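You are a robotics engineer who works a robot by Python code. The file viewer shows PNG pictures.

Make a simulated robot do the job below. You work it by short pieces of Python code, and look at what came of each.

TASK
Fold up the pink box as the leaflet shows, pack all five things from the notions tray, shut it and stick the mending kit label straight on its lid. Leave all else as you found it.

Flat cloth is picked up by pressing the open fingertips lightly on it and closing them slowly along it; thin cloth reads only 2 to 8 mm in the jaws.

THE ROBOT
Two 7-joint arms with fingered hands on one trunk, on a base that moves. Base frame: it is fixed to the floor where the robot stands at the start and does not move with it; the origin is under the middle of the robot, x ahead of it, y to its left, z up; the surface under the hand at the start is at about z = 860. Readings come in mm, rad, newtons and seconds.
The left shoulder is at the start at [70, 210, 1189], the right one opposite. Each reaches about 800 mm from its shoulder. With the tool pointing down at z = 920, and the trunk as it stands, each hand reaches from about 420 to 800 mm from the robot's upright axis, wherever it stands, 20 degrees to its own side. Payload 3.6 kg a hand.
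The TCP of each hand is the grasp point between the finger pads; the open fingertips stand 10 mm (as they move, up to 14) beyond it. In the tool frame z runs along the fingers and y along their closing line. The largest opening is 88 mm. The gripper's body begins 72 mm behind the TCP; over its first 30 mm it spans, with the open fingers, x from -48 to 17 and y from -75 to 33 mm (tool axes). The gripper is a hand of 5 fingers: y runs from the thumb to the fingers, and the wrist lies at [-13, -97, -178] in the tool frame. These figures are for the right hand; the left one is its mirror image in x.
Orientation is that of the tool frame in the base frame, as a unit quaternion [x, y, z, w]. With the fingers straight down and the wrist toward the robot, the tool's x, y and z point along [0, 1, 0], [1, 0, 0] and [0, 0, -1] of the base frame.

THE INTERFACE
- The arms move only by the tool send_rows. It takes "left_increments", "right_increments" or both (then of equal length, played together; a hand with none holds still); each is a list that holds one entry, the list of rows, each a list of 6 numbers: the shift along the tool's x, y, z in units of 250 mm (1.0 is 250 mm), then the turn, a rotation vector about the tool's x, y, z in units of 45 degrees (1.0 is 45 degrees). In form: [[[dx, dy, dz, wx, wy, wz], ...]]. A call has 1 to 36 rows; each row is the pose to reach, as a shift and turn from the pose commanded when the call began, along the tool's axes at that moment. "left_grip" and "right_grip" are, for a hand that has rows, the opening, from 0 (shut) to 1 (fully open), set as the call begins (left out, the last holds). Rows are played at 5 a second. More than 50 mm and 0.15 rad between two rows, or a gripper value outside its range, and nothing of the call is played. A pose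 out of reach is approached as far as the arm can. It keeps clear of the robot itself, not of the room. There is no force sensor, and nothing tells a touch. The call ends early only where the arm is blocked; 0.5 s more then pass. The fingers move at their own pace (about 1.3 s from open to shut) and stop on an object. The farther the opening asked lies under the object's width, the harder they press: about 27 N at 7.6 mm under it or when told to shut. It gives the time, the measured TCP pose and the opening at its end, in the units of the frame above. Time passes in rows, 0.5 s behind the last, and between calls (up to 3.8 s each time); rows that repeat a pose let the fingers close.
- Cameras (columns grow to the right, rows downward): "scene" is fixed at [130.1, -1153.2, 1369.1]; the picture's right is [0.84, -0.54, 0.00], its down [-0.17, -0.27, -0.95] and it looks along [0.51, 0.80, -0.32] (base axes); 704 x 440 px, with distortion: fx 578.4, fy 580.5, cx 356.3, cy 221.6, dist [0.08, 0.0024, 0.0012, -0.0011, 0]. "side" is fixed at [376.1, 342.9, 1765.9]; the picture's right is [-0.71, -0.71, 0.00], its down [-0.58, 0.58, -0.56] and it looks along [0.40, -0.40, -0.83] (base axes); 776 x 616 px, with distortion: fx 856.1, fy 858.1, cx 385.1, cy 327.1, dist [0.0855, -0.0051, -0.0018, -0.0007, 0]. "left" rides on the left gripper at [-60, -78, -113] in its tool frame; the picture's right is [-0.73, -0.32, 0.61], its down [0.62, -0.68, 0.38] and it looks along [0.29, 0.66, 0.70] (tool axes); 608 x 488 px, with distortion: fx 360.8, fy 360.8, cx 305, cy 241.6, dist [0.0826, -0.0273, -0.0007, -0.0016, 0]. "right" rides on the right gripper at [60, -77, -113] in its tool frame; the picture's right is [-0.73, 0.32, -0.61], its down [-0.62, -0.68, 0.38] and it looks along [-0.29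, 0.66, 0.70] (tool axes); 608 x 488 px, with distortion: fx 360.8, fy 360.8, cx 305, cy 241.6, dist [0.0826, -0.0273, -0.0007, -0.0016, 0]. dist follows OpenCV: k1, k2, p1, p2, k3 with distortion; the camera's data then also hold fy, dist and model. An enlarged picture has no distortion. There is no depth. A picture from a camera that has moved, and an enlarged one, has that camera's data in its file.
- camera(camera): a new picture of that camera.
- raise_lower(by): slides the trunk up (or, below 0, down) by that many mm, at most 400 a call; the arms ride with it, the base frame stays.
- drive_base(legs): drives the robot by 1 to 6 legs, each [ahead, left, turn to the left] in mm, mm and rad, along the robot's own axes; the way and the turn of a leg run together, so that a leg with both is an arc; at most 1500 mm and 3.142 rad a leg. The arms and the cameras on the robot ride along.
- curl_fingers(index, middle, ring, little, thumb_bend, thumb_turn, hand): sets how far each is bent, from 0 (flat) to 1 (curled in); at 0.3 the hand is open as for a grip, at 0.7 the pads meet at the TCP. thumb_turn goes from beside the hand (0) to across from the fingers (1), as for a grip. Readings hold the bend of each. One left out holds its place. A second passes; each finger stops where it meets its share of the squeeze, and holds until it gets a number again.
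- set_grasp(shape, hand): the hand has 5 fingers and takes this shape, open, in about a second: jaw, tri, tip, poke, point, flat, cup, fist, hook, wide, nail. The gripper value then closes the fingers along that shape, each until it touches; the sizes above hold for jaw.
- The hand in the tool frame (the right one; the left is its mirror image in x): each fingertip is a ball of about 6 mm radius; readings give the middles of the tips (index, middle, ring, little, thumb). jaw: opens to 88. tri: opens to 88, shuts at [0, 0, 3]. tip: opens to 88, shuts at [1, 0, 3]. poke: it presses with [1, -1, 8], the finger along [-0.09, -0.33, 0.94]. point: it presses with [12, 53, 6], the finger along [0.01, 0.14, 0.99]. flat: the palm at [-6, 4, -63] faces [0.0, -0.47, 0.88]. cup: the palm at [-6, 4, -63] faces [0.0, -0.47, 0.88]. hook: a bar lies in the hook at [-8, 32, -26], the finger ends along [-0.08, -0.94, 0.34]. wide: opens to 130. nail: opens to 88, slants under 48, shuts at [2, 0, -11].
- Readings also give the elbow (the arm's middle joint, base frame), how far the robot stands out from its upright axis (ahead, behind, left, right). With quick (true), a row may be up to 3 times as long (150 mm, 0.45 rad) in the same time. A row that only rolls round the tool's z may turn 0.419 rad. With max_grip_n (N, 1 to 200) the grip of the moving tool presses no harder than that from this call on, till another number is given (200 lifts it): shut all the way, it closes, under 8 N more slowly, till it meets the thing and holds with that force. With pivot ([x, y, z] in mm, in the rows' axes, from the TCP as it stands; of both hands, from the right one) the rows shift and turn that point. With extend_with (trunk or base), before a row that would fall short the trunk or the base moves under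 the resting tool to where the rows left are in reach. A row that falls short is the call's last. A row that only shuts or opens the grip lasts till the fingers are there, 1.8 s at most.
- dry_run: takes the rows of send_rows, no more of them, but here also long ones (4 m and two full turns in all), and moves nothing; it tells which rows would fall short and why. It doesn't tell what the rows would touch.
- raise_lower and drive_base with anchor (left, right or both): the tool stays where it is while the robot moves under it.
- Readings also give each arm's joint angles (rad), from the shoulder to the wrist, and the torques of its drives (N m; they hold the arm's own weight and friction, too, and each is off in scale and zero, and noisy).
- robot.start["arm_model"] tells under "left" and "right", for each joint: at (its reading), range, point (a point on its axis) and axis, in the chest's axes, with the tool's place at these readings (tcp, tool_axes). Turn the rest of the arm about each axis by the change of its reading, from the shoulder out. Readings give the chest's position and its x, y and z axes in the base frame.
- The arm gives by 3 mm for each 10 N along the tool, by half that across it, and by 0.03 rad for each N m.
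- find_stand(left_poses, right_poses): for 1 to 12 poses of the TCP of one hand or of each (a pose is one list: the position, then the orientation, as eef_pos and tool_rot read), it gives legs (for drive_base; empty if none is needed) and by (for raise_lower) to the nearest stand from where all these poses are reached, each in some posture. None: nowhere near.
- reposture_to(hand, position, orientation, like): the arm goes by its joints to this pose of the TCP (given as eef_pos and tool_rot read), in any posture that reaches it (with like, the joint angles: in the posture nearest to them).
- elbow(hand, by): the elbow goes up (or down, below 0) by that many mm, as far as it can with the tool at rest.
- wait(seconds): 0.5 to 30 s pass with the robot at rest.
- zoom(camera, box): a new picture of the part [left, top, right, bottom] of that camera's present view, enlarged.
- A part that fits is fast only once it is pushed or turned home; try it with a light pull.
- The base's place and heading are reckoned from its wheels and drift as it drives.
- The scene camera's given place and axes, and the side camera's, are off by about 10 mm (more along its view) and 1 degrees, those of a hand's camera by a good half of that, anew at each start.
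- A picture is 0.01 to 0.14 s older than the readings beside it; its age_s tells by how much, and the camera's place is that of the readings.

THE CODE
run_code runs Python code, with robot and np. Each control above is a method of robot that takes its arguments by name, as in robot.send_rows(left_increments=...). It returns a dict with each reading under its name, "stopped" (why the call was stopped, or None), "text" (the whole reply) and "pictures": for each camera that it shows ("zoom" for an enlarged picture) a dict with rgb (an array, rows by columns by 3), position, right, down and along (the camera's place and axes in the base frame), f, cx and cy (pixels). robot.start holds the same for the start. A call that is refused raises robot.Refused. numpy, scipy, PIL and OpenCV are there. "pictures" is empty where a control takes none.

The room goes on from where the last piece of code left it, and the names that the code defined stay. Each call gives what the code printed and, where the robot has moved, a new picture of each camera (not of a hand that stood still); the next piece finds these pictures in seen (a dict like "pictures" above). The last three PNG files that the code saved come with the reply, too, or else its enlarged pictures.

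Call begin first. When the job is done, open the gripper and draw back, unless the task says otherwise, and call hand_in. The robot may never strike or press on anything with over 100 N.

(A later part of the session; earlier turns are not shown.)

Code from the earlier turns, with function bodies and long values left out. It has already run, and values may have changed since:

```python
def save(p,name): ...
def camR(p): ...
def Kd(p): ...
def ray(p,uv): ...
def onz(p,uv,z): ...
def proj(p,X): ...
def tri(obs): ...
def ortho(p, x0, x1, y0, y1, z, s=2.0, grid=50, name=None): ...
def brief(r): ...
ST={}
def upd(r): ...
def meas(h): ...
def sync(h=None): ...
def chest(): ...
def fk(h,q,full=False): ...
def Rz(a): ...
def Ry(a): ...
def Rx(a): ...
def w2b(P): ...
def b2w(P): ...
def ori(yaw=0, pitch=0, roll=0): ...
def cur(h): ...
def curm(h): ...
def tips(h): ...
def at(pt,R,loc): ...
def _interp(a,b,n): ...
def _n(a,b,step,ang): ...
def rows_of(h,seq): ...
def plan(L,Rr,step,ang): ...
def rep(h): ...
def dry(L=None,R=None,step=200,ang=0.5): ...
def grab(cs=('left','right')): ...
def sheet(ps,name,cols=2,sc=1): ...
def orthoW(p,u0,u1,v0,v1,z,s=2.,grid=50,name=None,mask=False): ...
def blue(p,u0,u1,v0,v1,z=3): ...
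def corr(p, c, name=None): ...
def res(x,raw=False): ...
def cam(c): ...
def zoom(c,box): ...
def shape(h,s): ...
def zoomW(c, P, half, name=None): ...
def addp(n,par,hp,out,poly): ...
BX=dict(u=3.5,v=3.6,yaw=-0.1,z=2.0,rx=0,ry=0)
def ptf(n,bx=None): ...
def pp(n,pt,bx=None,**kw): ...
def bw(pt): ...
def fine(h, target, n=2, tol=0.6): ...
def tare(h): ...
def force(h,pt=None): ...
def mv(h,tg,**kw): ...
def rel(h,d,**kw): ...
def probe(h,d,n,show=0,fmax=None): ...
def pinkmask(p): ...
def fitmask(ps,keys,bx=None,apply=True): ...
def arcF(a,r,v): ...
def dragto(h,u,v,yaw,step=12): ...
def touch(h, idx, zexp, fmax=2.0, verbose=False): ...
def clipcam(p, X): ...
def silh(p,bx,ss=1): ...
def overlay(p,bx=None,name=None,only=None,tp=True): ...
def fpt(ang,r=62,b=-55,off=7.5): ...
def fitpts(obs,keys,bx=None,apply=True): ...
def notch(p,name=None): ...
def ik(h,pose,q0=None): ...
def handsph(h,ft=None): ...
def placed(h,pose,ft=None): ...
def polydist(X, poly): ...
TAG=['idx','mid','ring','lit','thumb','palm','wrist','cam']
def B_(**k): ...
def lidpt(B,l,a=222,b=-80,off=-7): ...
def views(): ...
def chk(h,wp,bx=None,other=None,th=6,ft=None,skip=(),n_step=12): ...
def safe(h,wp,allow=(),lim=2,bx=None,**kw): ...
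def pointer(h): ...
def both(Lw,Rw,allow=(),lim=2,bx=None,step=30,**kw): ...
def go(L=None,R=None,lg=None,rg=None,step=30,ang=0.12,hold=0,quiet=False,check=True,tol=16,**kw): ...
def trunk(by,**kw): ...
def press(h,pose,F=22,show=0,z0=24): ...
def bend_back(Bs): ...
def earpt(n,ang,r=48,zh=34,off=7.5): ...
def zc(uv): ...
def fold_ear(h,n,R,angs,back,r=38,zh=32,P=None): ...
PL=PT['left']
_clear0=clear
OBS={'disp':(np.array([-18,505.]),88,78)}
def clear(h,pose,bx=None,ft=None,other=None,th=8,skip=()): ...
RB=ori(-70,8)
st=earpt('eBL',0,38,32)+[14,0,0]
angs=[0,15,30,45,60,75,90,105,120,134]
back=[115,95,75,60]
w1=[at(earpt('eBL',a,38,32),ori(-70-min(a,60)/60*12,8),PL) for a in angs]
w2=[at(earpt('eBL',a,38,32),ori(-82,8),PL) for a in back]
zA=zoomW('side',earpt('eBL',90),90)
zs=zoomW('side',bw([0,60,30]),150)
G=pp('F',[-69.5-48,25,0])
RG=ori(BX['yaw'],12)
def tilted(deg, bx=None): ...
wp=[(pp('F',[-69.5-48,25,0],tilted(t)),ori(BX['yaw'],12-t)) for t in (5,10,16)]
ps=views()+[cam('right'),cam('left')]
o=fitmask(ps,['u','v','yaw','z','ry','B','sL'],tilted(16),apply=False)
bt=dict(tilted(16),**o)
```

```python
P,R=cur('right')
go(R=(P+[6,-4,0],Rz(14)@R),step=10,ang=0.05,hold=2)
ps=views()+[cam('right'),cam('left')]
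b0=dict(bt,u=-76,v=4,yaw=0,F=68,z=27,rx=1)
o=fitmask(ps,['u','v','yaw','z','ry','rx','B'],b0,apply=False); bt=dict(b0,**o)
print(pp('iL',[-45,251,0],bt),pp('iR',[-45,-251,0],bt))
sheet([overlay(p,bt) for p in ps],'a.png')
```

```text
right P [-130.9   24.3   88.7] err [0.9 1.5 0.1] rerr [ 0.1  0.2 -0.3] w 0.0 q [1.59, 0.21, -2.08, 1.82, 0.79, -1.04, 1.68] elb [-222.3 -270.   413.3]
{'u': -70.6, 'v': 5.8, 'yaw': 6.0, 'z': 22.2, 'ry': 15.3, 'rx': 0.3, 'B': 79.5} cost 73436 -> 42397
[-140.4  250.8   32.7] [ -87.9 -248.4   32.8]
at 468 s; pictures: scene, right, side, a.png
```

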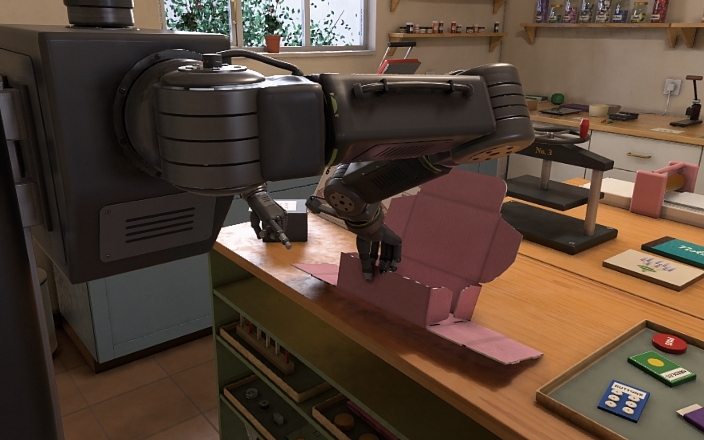

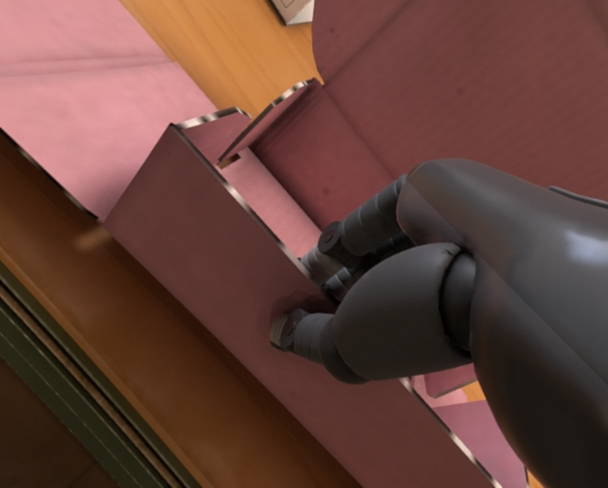

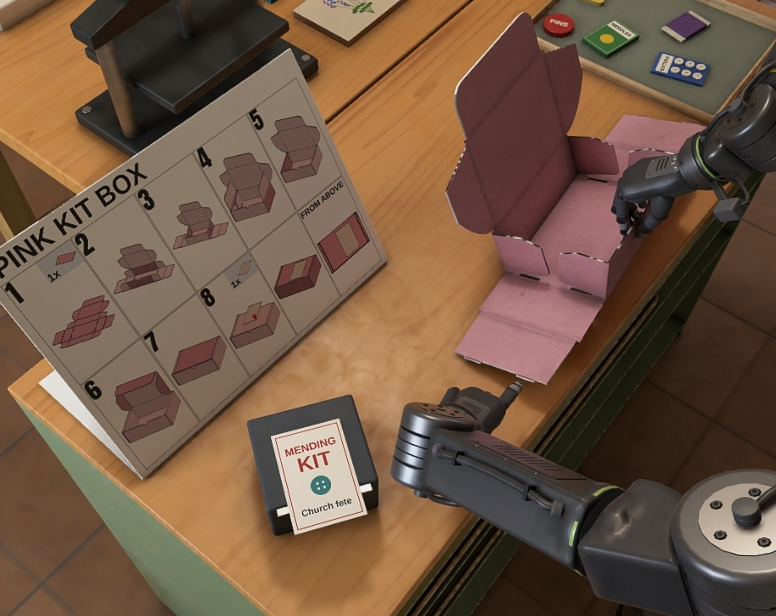

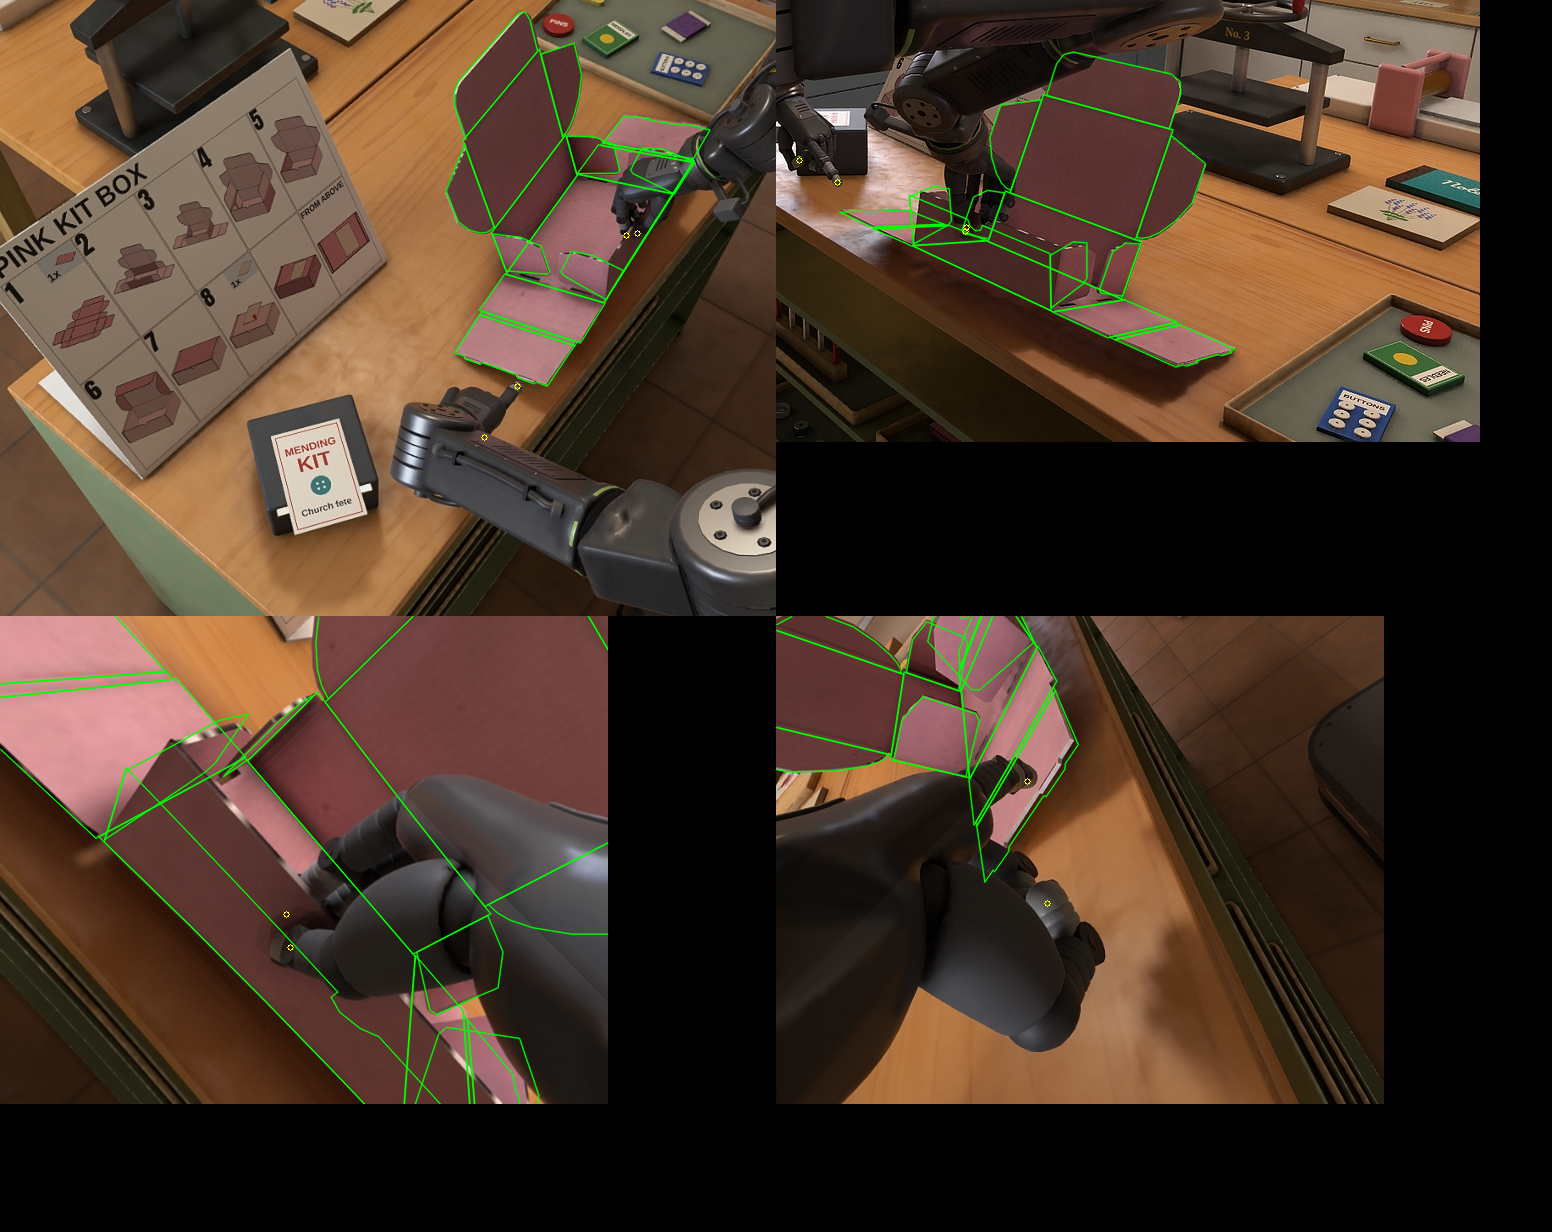

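```python
bt['F']=78
RL=ori(-80,0)
e=lambda b,z: np.r_[pp('iL',[-48,b,0],bt)[:2],z]
wp=[at(e(275,40),RL,PL),at(e(270,13),RL,PL),at(e(225,13),RL,PL)]
safe('left',wp,allow=('iL','table'),bx=bt,step=12,hold=1)
print(chk('left',[cur('left')],bt))
BX.update(u=-73,v=5.6,yaw=6.0)
P,R=cur('right')
G0=pp('F',[-69.5-48,25,0]); Gt=pp('F',[-69.5-48,25,0],bt); print(G0-Gt)
go(R=(P+(G0-Gt)*0.8,Rz(17)@Ry(-13)@Rz(-17)@R),step=8,hold=1)
go(R=cur('right'),rg=0.45,hold=3,max_grip_n=200,quiet=True)
go(R=(cur('right')[0]+[-6,0,65],cur('right')[1]),step=20,hold=1)
ps=views()+[cam('right'),cam('left')]
o=fitmask(ps,['u','v','yaw','z','ry','rx','sL'],B_(z=8,ry=3,rx=2,sL=8),apply=False); bt=B_(**o)
sheet([overlay(p,bt) for p in ps],'a.png')
```

```text
left P [-145.5  307.3   -8.4] err [-0.3  0.7  0.1] rerr [-0.2 -0.  -0.4] w 68.7 q [1.14, 1.1, -1.81, 1.37, 2.33, -0.78, -1.66] elb [-379.   451.9  345.7]
{'idx-iL': (-8.0, 0)}
[-17.6  -1.5 -39.6]
right P [-145.1   20.1   57.6] err [ 0.8 -1.4  0.7] rerr [-0.2  0.  -0.3] w 0.0 q [1.46, 0.22, -2.15, 1.92, 0.34, -1.2, 1.93] elb [-227.2 -276.2  372.1]
right P [-152.7   22.2  122.4] err [-0.8  0.7  0.5] rerr [-0.2  0.  -0.3] w 37.8 q [1.58, 0.26, -2.06, 2.06, 0.48, -1.27, 1.88] elb [-223.5 -288.4  411.9]
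{'u': -66.3, 'v': 1.9, 'yaw': 10.1, 'z': 10.1, 'ry': 3.9, 'rx': -0.0, 'sL': 11.7} cost 65171 -> 49318
at 476 s; pictures: scene, right, left, side, a.png
```

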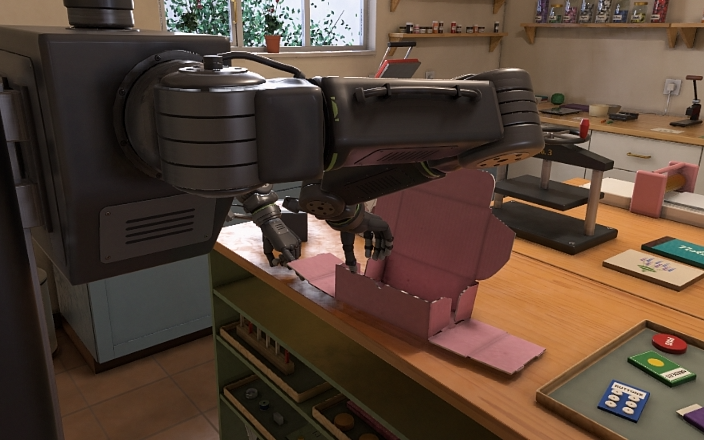

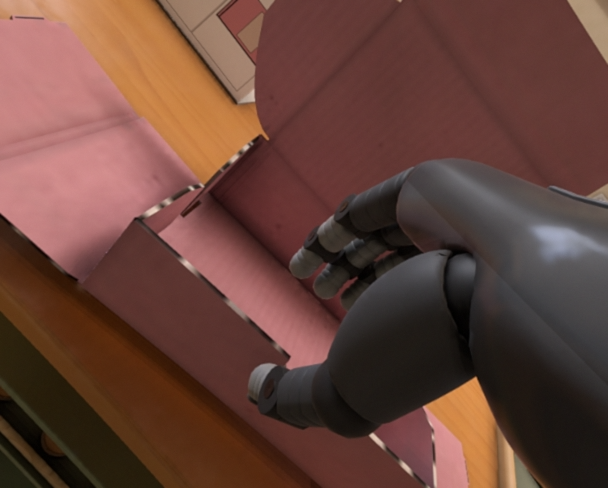

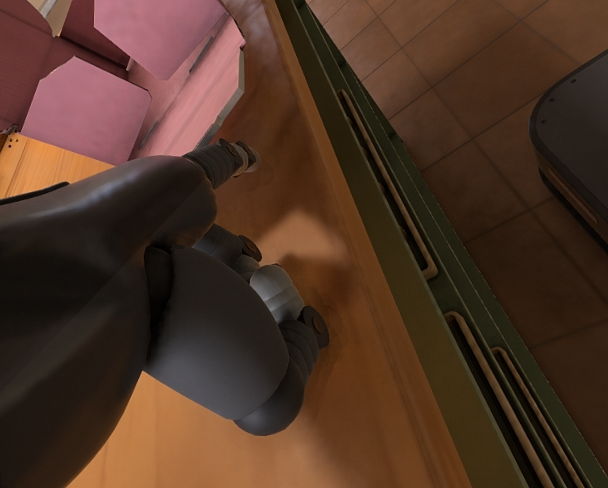

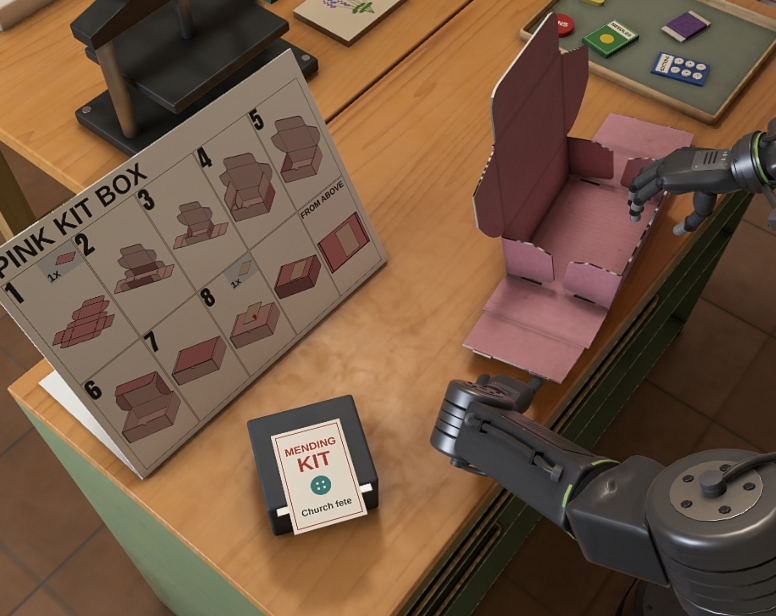

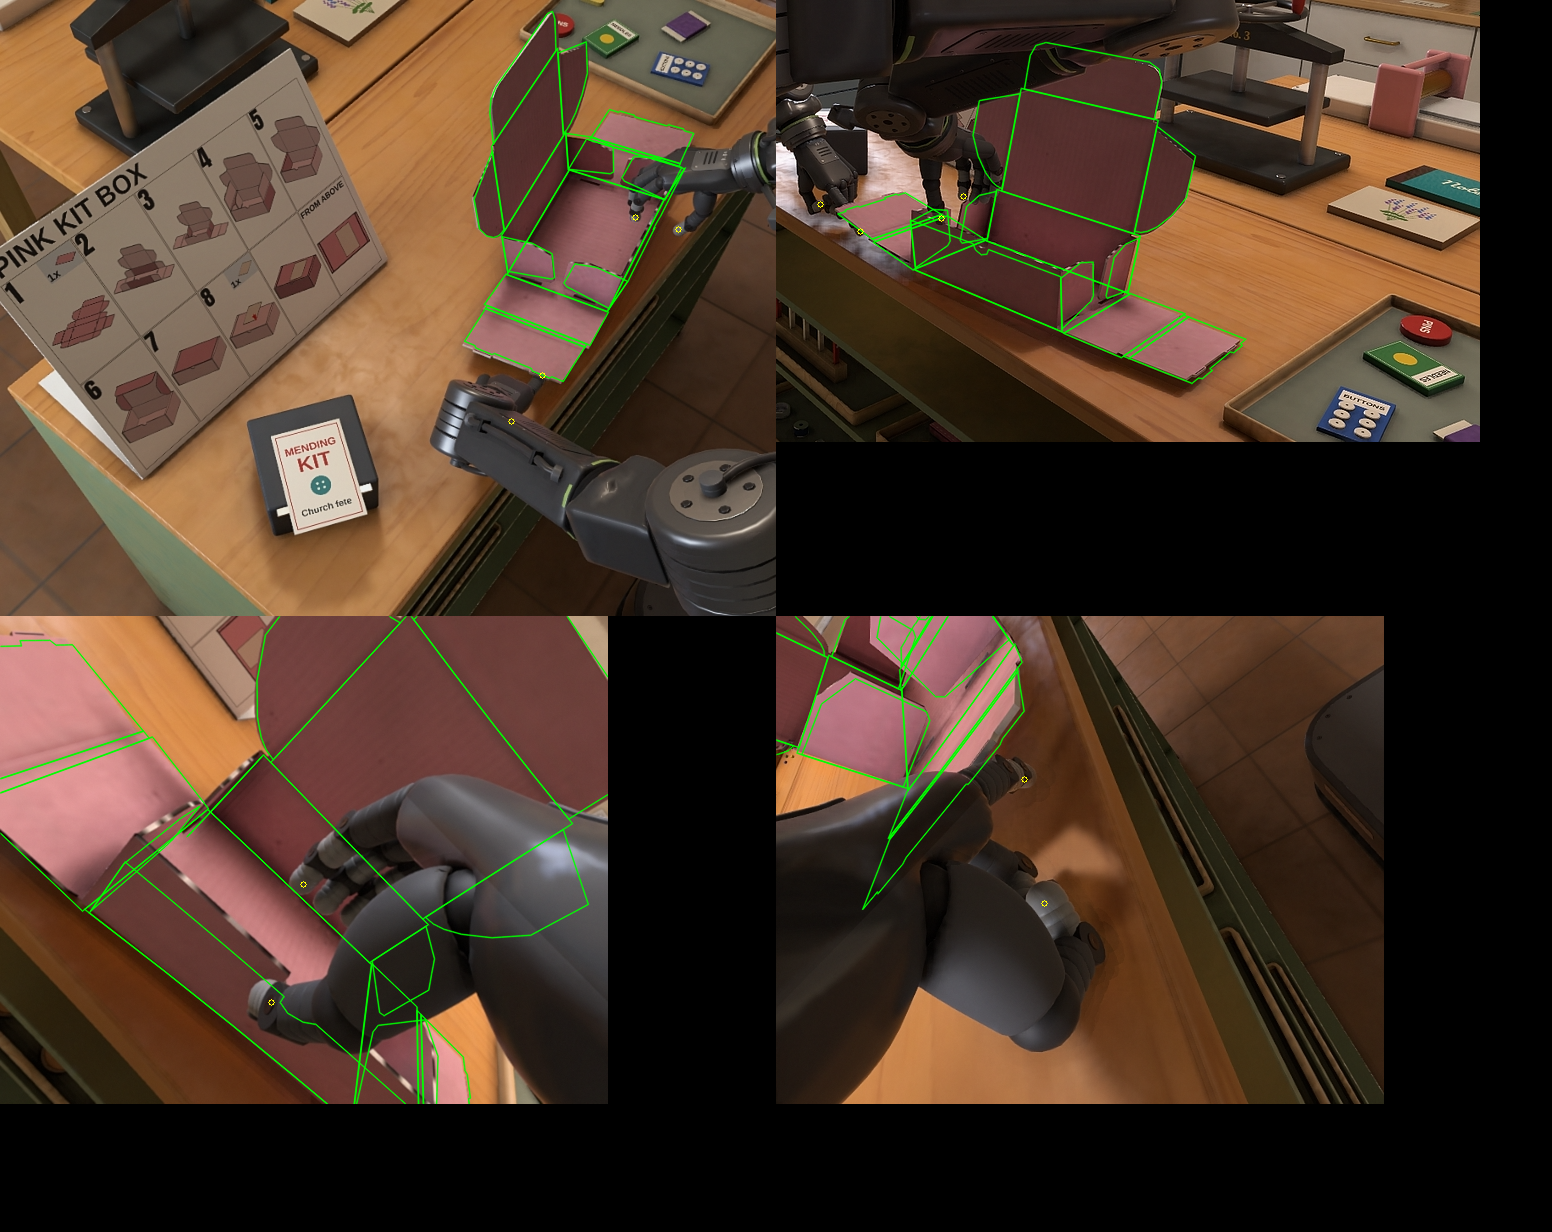

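```python
BX.update(u=-67.5,v=1.9,yaw=10.1,F=85,sL=10)
RH=ori(BX['yaw']+75,0); c=bw([-12,-15,0])
go(R=cur('right'),rg=0.65,hold=1,quiet=True)
safe('right',[(c+[-15,-10,125],ori(55,5)),(c+[0,0,110],RH),(c+[0,0,32],RH)],quiet=True)
press('right',(c,RH),F=20,z0=24)
ps=views()+[cam('right'),cam('left')]
o=fitmask(ps,['u','v','yaw','sL','B'])
sheet([overlay(p) for p in ps],'a.png')
print((tips('left')[0]-bw([0,0,0]))@Rz(BX['yaw']))
```

```text
press right [ 0.4 -0.3 17.9] [[-77.1  20.3  10.4]
 [-79.2 -50.6   9.8]]
{'u': -66.8, 'v': 0.6, 'yaw': 9.9, 'sL': 13.5, 'B': 82.3} cost 52883 -> 47140
[-45.4 234.2  15.6]
at 487 s; pictures: scene, right, left, side, a.png
```

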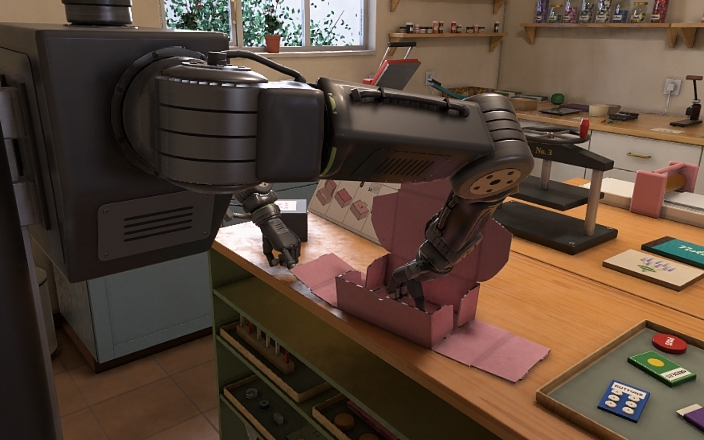

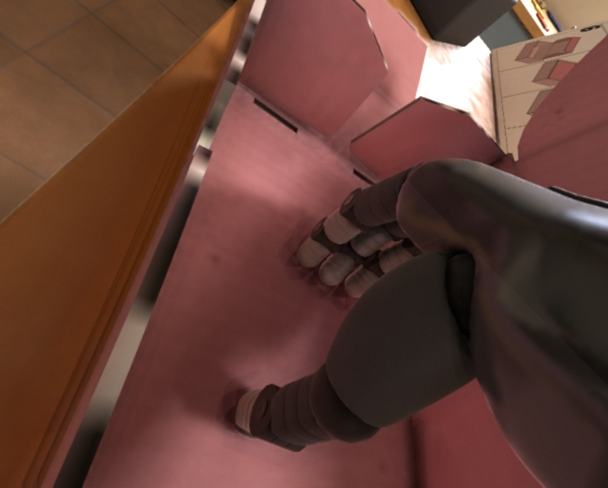

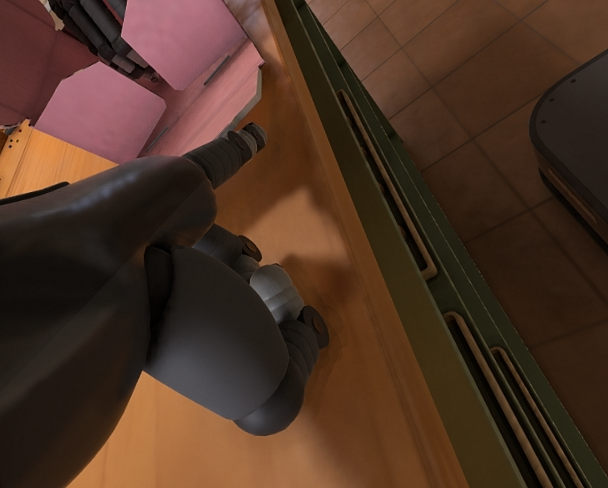

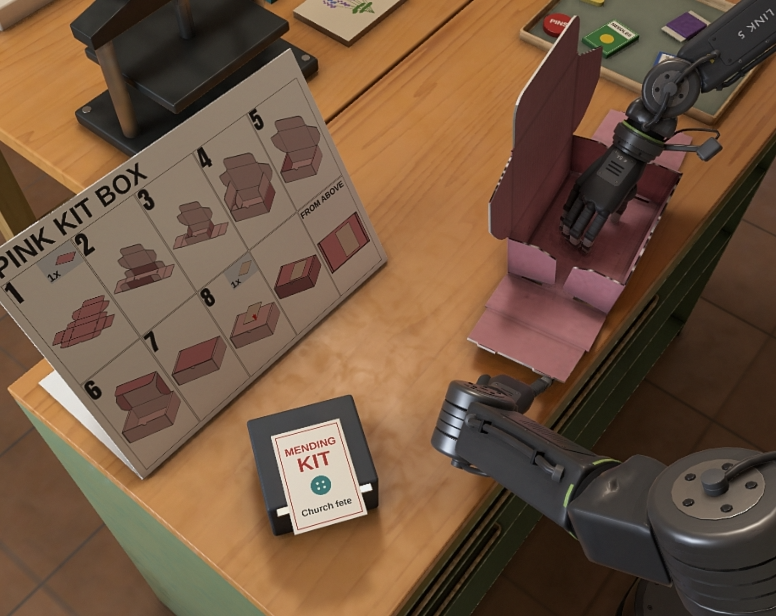

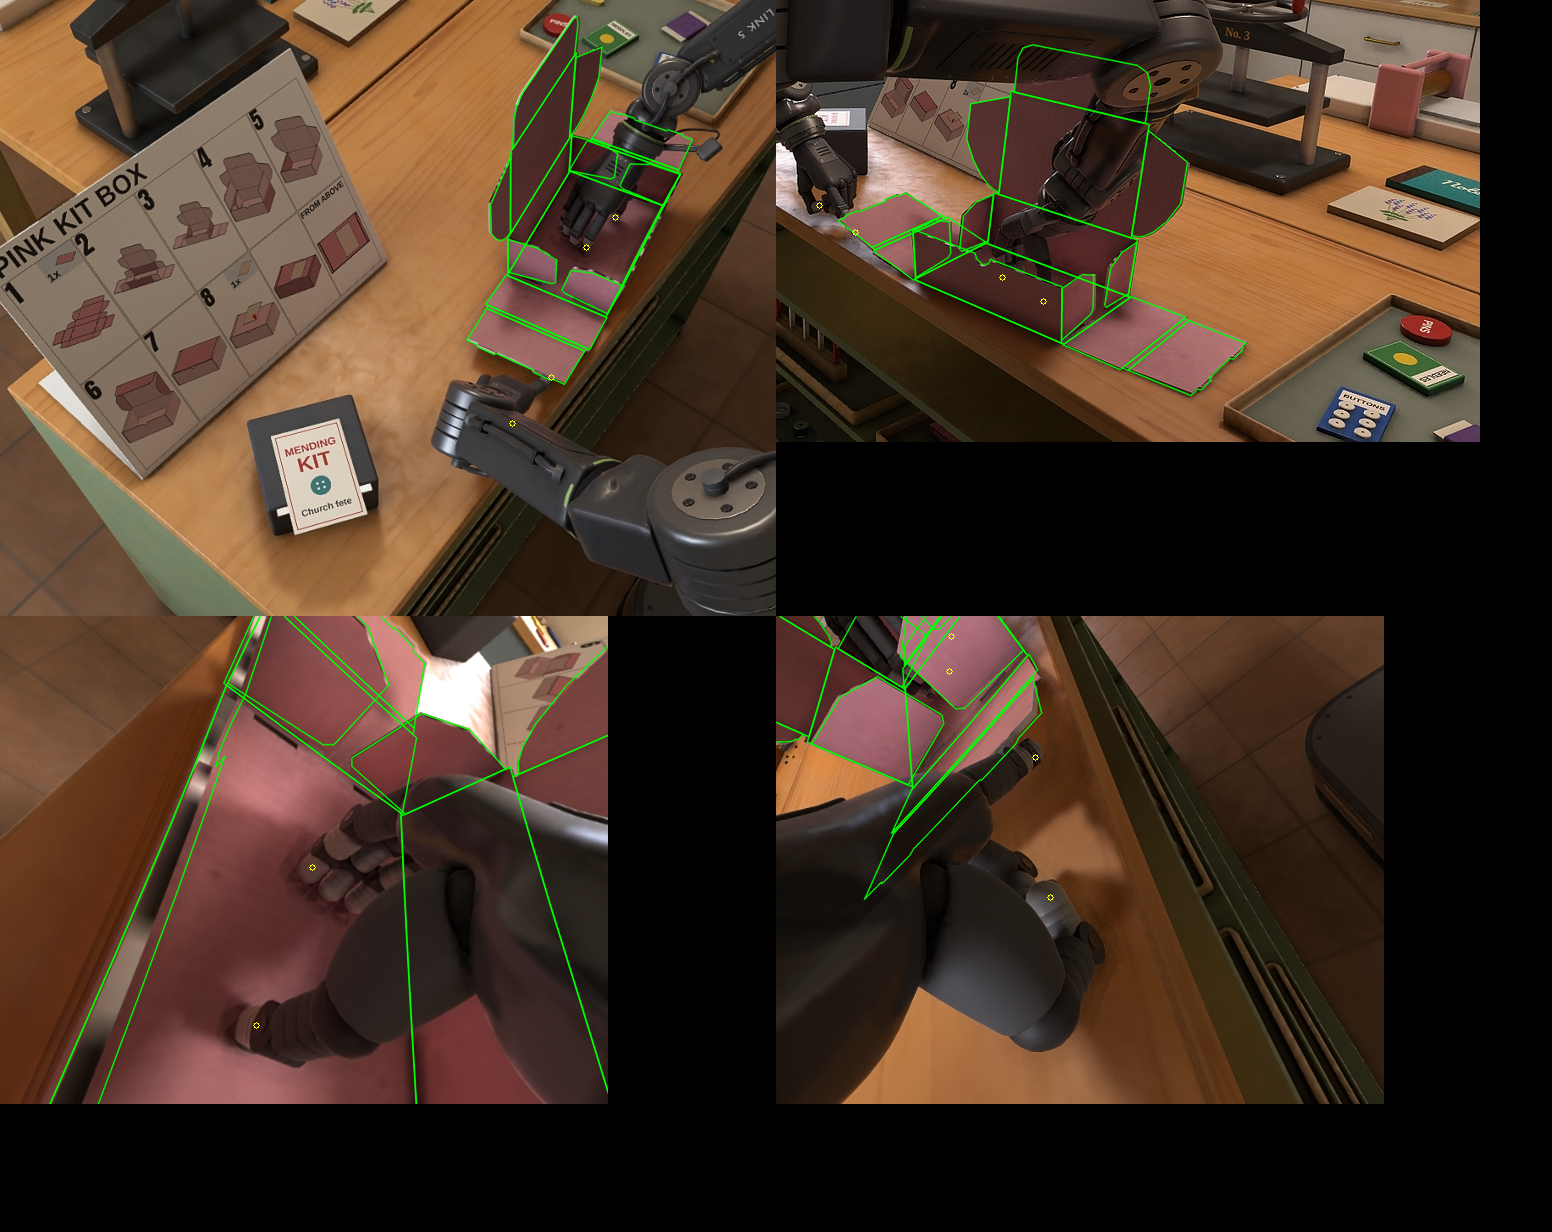

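```python
def sidept(sd,s,t,b=207,a=-30,off=7.5):
    g=1 if sd=='L' else -1
    return pp('i'+sd,[a,g*b,-off],**{'s'+sd:s,'t'+sd:t,'i'+sd:t})
yw=BX['yaw']-88
pl=[(13,1,220,-42,2),(20,3,210,-36,8),(30,5,207,-30,14),(45,7,207,-30,16),(60,8,207,-30,14),(75,8,207,-30,10),(84,8,207,-30,8)]
wp=[at(sidept('L',s,t,b,a),ori(yw,p),PL) for s,t,b,a,p in pl]
tare('left')
safe('left',wp,allow=('iL','tL','sL','table'),step=12,hold=1); print(force('left',tips('left')[0]))
ps=views()+[cam('right'),cam('left')]
BX.update(sL=82,tL=9,iL=9)
zs=zoomW('side',bw([0,100,60]),130)
sheet([overlay(p,only=['sL','tL','iL','eFL','eBL','F','B']) for p in [zs]+ps[1:]],'a.png')
```

```text
left P [-123.9  188.2   69.6] err [-0.4 -1.8  0.7] rerr [-0.1 -0.4 -0.5] w 70.7 q [1.22, 1.06, -1.71, 1.64, 2.19, -0.68, -1.28] elb [-362.8  444.6  357.9]
[-1.4  3.1  0.8]
at 492 s; pictures: scene, right, left, side, a.png
```

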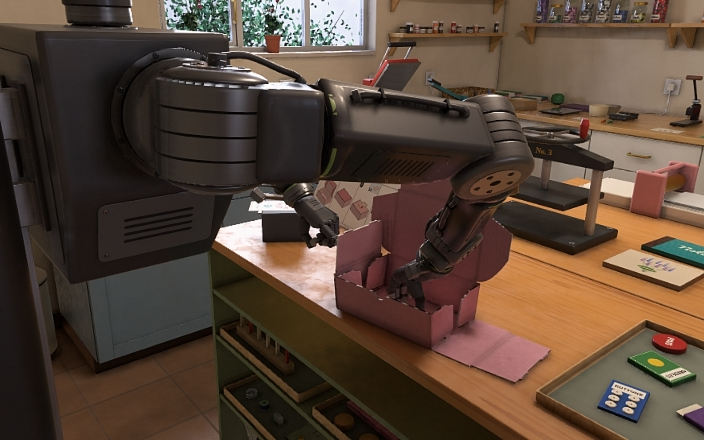

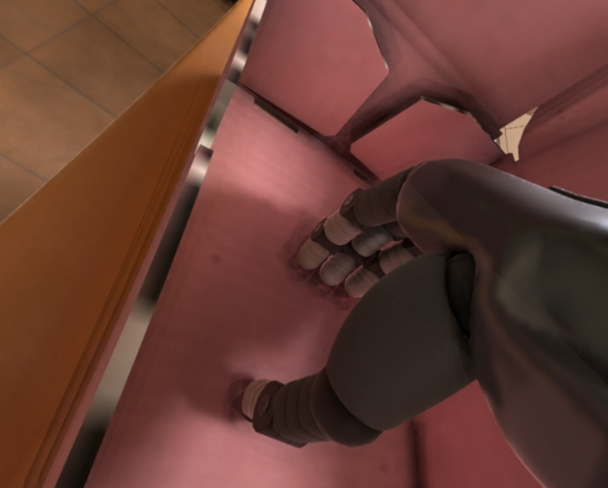

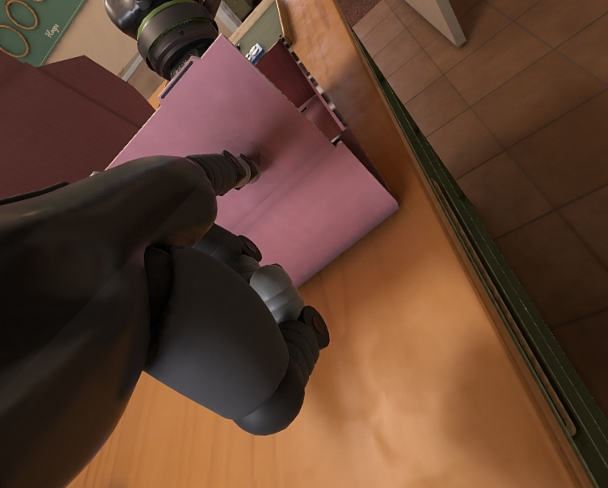

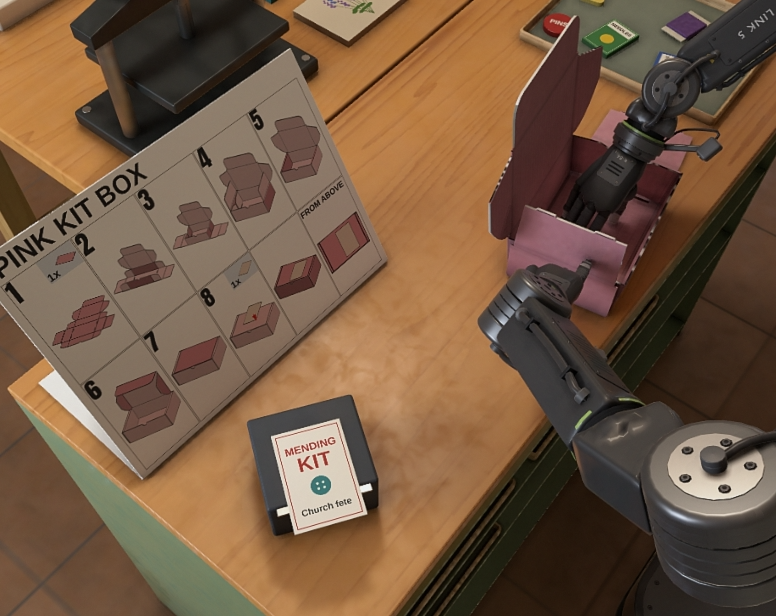

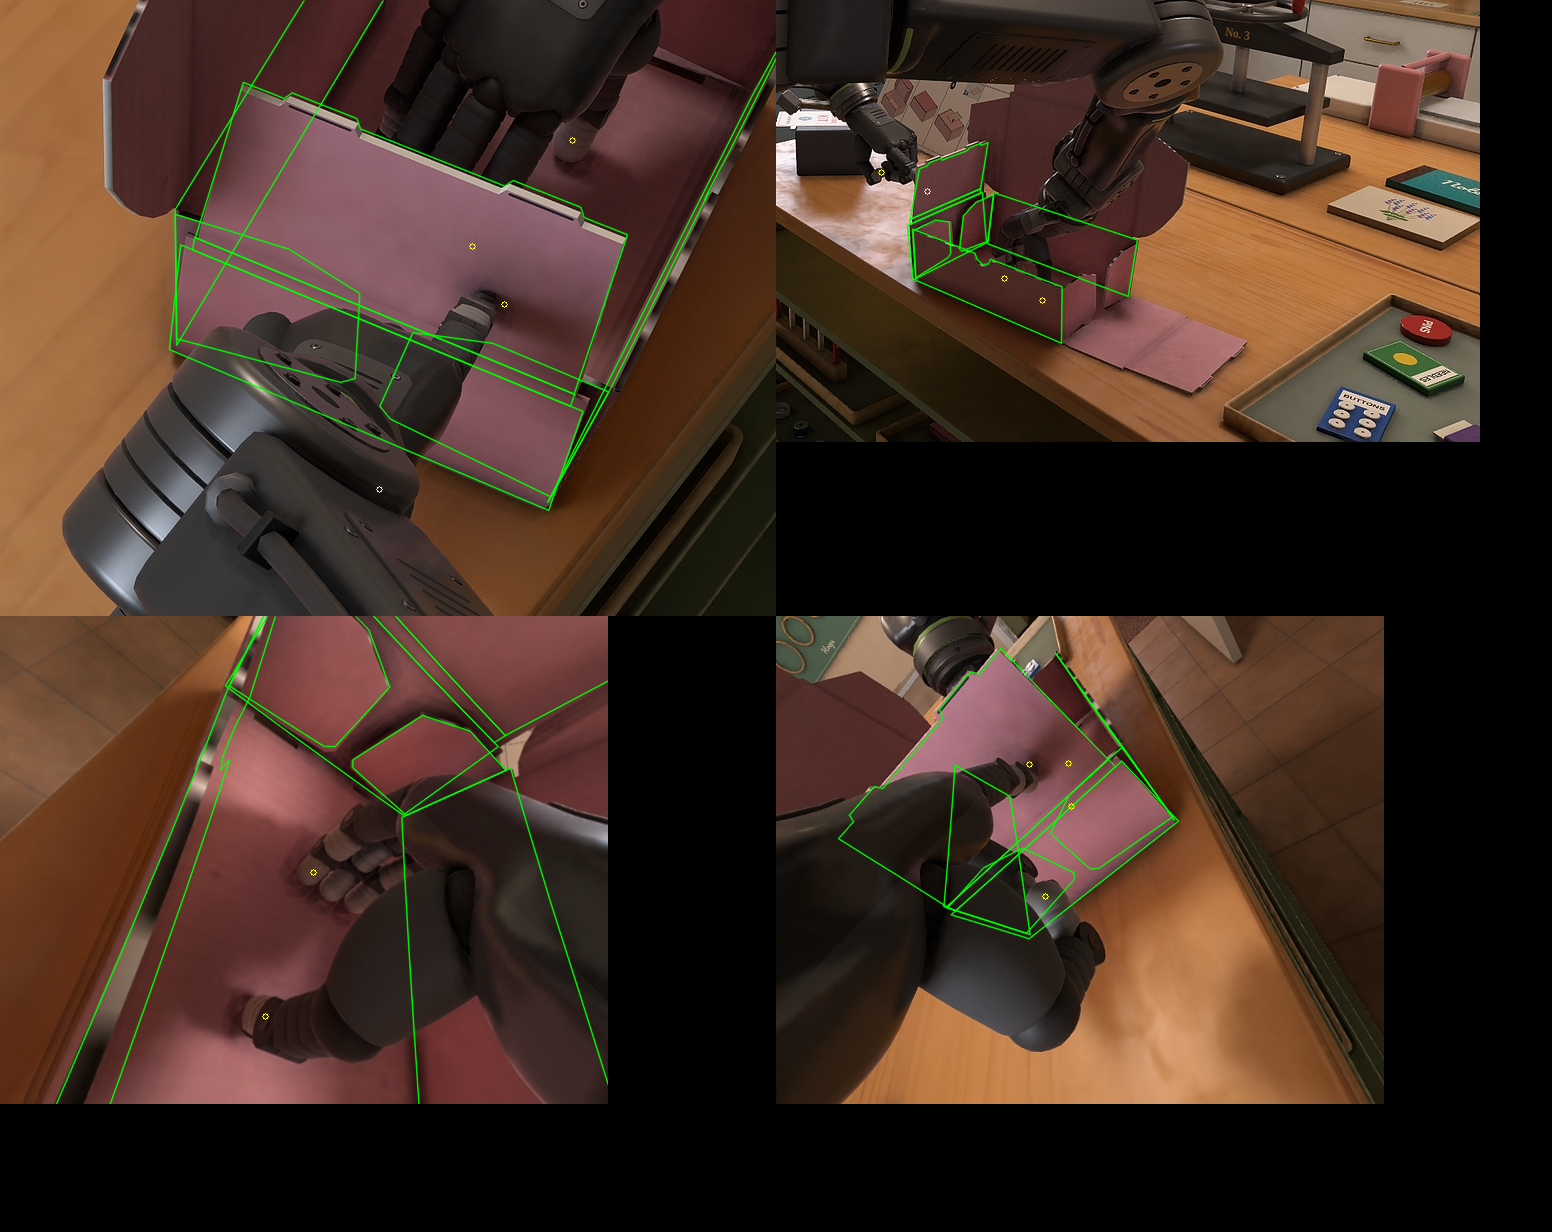

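```python
wp=[at(sidept('L',91,10),ori(yw,8),PL)]
safe('left',wp,allow=('iL','tL','sL'),step=8,hold=1); print(force('left',tips('left')[0]))
z1=zoomW('scene',bw([0,100,60]),110)
wp=[at(sidept('L',s,t),ori(yw,8),PL) for s,t in [(75,5),(60,3),(45,0)]]+[at(sidept('L',45,0)+[-20,50,10],ori(yw,5),PL)]
safe('left',wp,allow=('iL','tL','sL'),step=14,hold=2)
ps=views()+[cam('right'),cam('left')]
o=fitmask(ps,['u','v','yaw','sL','iL'],B_(sL=55,tL=3,iL=3)); BX['tL']=3
sheet([overlay(z1,B_(sL=90,tL=10,iL=10),only=['sL','tL','iL','F'])]+[overlay(p) for p in [ps[0],ps[1],ps[3]]],'a.png')
```

```text
left P [-120.7  174.1   69.2] err [ 0.3 -2.1 -0.2] rerr [-0.2 -0.3 -0.3] w 71.4 q [1.24, 1.03, -1.75, 1.65, 2.19, -0.65, -1.25] elb [-354.6  437.8  360.1]
[-1.1  4.6  1.7]
left P [-154.8  306.    49. ] err [0.1 0.5 0.8] rerr [ 0.1 -0.1 -0.3] w 69.0 q [1.14, 1.25, -1.68, 1.53, 2.32, -0.84, -1.58] elb [-412.9  472.6  367.7]
{'u': -67.7, 'v': 1.9, 'yaw': 9.7, 'sL': 65.6, 'iL': 5.8} cost 52290 -> 47948
at 497 s; pictures: scene, left, side, a.png
```

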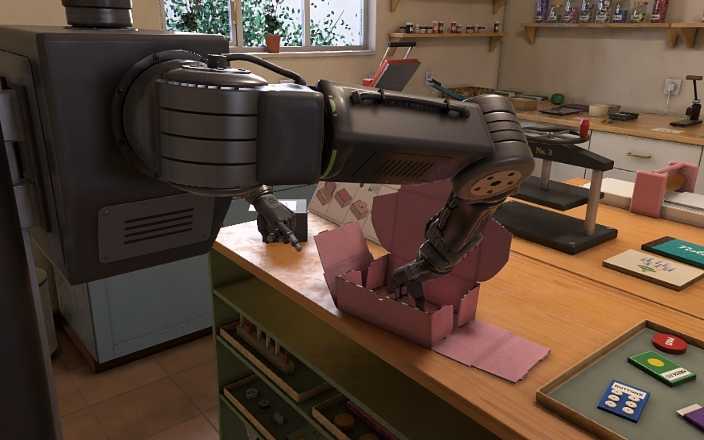

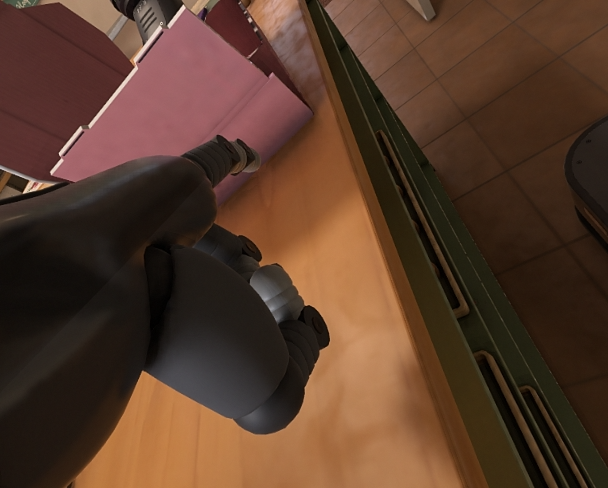

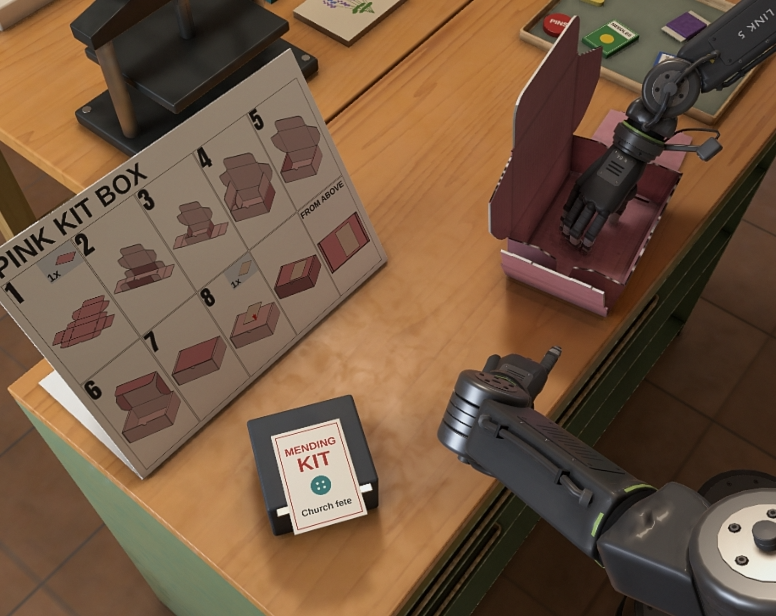

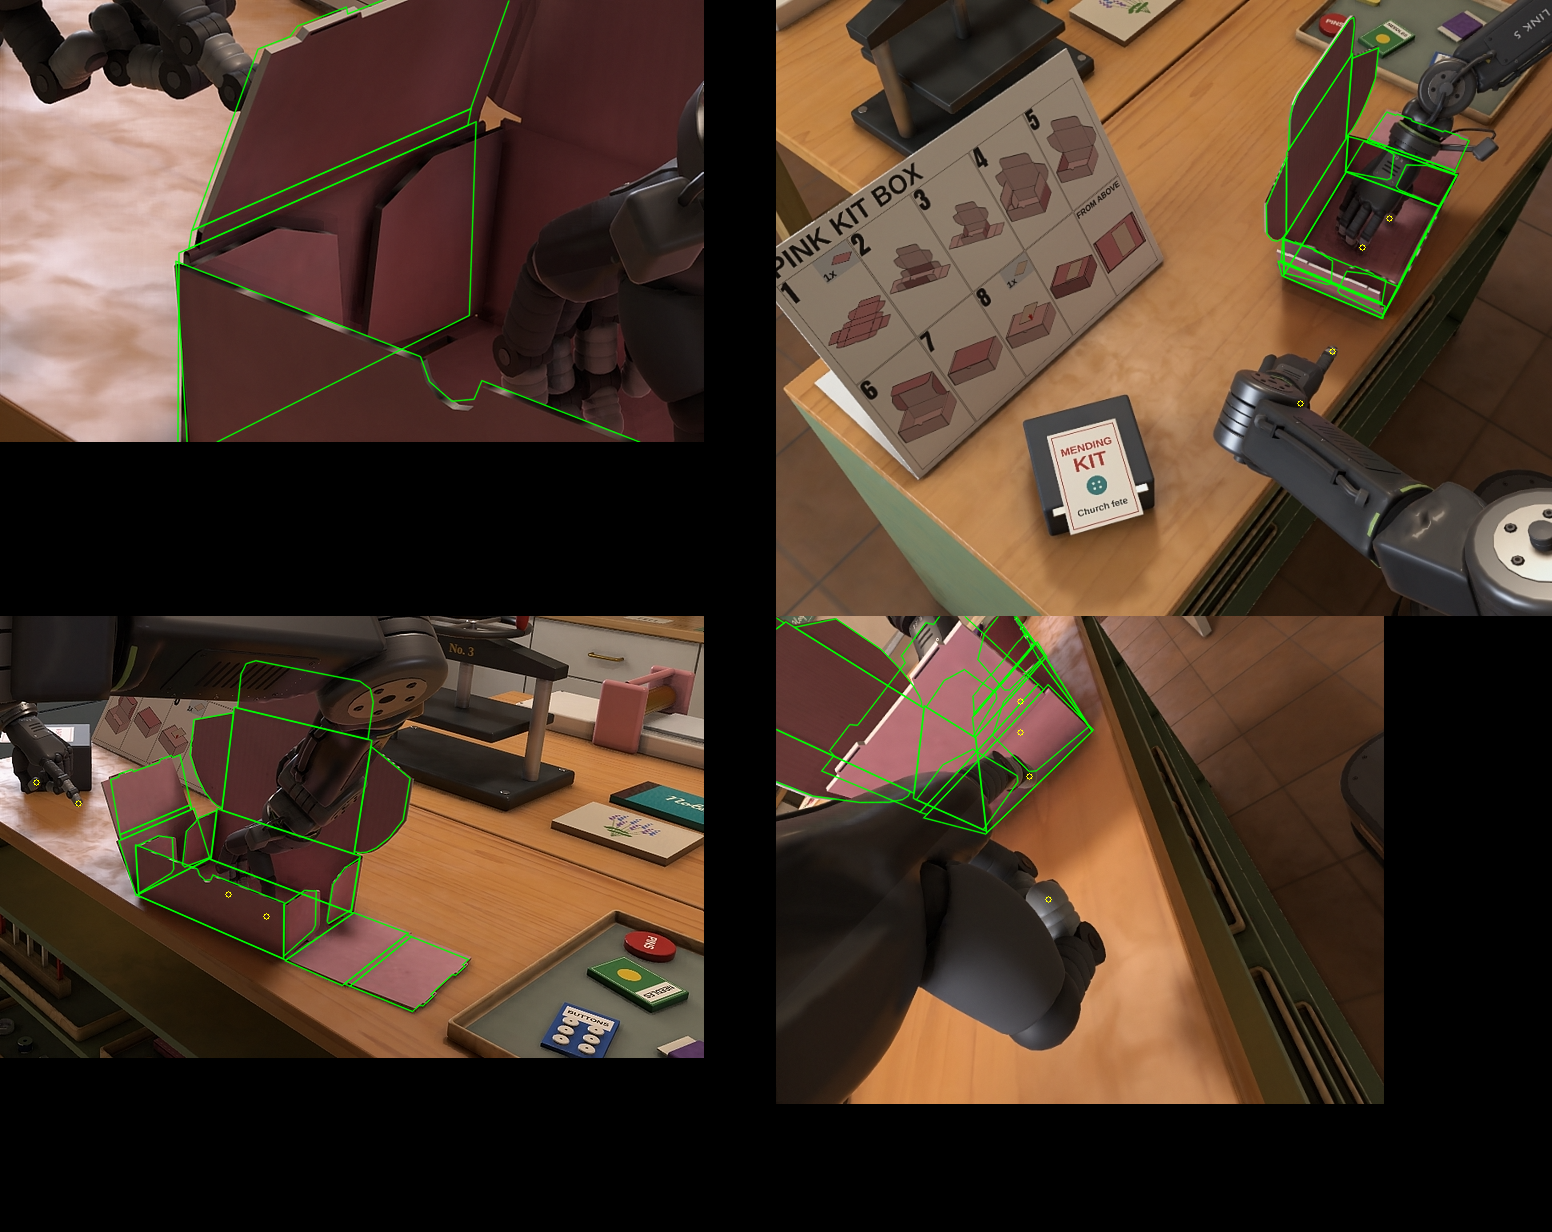

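```python
import inspect
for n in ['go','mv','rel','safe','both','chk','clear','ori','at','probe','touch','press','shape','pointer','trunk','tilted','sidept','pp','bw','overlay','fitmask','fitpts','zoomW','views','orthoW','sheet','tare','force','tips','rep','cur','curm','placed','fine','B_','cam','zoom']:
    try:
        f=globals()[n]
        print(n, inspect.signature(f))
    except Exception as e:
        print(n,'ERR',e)
print(BX)
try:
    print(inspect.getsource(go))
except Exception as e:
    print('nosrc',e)
rep()
```

```text
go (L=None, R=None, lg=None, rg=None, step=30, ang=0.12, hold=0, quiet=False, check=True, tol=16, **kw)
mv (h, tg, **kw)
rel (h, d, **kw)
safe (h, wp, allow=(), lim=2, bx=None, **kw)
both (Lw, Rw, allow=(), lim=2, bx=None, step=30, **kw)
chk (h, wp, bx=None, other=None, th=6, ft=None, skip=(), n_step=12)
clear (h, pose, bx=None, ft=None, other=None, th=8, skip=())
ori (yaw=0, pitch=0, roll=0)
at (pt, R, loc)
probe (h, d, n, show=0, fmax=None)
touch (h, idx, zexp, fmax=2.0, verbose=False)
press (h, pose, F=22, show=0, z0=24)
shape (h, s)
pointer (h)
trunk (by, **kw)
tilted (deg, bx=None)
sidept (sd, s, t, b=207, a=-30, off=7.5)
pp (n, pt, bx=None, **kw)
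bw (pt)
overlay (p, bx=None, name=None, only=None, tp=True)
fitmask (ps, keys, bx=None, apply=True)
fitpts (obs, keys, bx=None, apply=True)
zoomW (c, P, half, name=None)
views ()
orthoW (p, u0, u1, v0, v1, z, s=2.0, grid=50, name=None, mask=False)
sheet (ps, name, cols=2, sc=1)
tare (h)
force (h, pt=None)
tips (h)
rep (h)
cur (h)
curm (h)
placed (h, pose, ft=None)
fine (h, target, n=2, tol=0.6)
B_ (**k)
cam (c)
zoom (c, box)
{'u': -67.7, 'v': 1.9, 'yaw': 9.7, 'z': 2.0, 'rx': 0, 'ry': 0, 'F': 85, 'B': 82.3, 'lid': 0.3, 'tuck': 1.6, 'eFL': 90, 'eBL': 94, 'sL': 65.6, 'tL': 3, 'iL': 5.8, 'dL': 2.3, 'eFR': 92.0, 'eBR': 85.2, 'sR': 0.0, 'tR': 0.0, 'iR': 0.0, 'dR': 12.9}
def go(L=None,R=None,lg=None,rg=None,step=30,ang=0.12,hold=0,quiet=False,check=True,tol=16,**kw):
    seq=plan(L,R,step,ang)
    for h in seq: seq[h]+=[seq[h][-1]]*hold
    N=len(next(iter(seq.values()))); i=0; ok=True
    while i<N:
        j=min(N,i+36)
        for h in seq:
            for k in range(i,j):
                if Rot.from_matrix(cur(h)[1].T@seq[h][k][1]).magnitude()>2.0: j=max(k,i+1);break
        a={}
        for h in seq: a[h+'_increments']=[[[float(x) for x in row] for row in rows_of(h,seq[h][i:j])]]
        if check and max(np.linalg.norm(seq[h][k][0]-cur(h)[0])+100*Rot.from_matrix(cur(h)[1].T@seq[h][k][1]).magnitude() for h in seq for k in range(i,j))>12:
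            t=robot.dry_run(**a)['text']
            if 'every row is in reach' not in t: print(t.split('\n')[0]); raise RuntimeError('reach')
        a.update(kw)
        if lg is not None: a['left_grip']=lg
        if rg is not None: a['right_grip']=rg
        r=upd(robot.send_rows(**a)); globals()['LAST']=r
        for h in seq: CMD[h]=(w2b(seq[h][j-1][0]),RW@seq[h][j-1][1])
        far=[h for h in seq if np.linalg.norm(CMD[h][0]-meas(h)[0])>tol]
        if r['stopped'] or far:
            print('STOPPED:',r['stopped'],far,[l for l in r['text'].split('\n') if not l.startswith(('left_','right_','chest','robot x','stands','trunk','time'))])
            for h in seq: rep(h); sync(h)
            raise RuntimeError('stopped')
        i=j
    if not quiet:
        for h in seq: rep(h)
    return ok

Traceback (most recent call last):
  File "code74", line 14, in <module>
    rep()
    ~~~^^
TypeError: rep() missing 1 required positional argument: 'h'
at 497 s; pictures: none, as the robot has not moved
```

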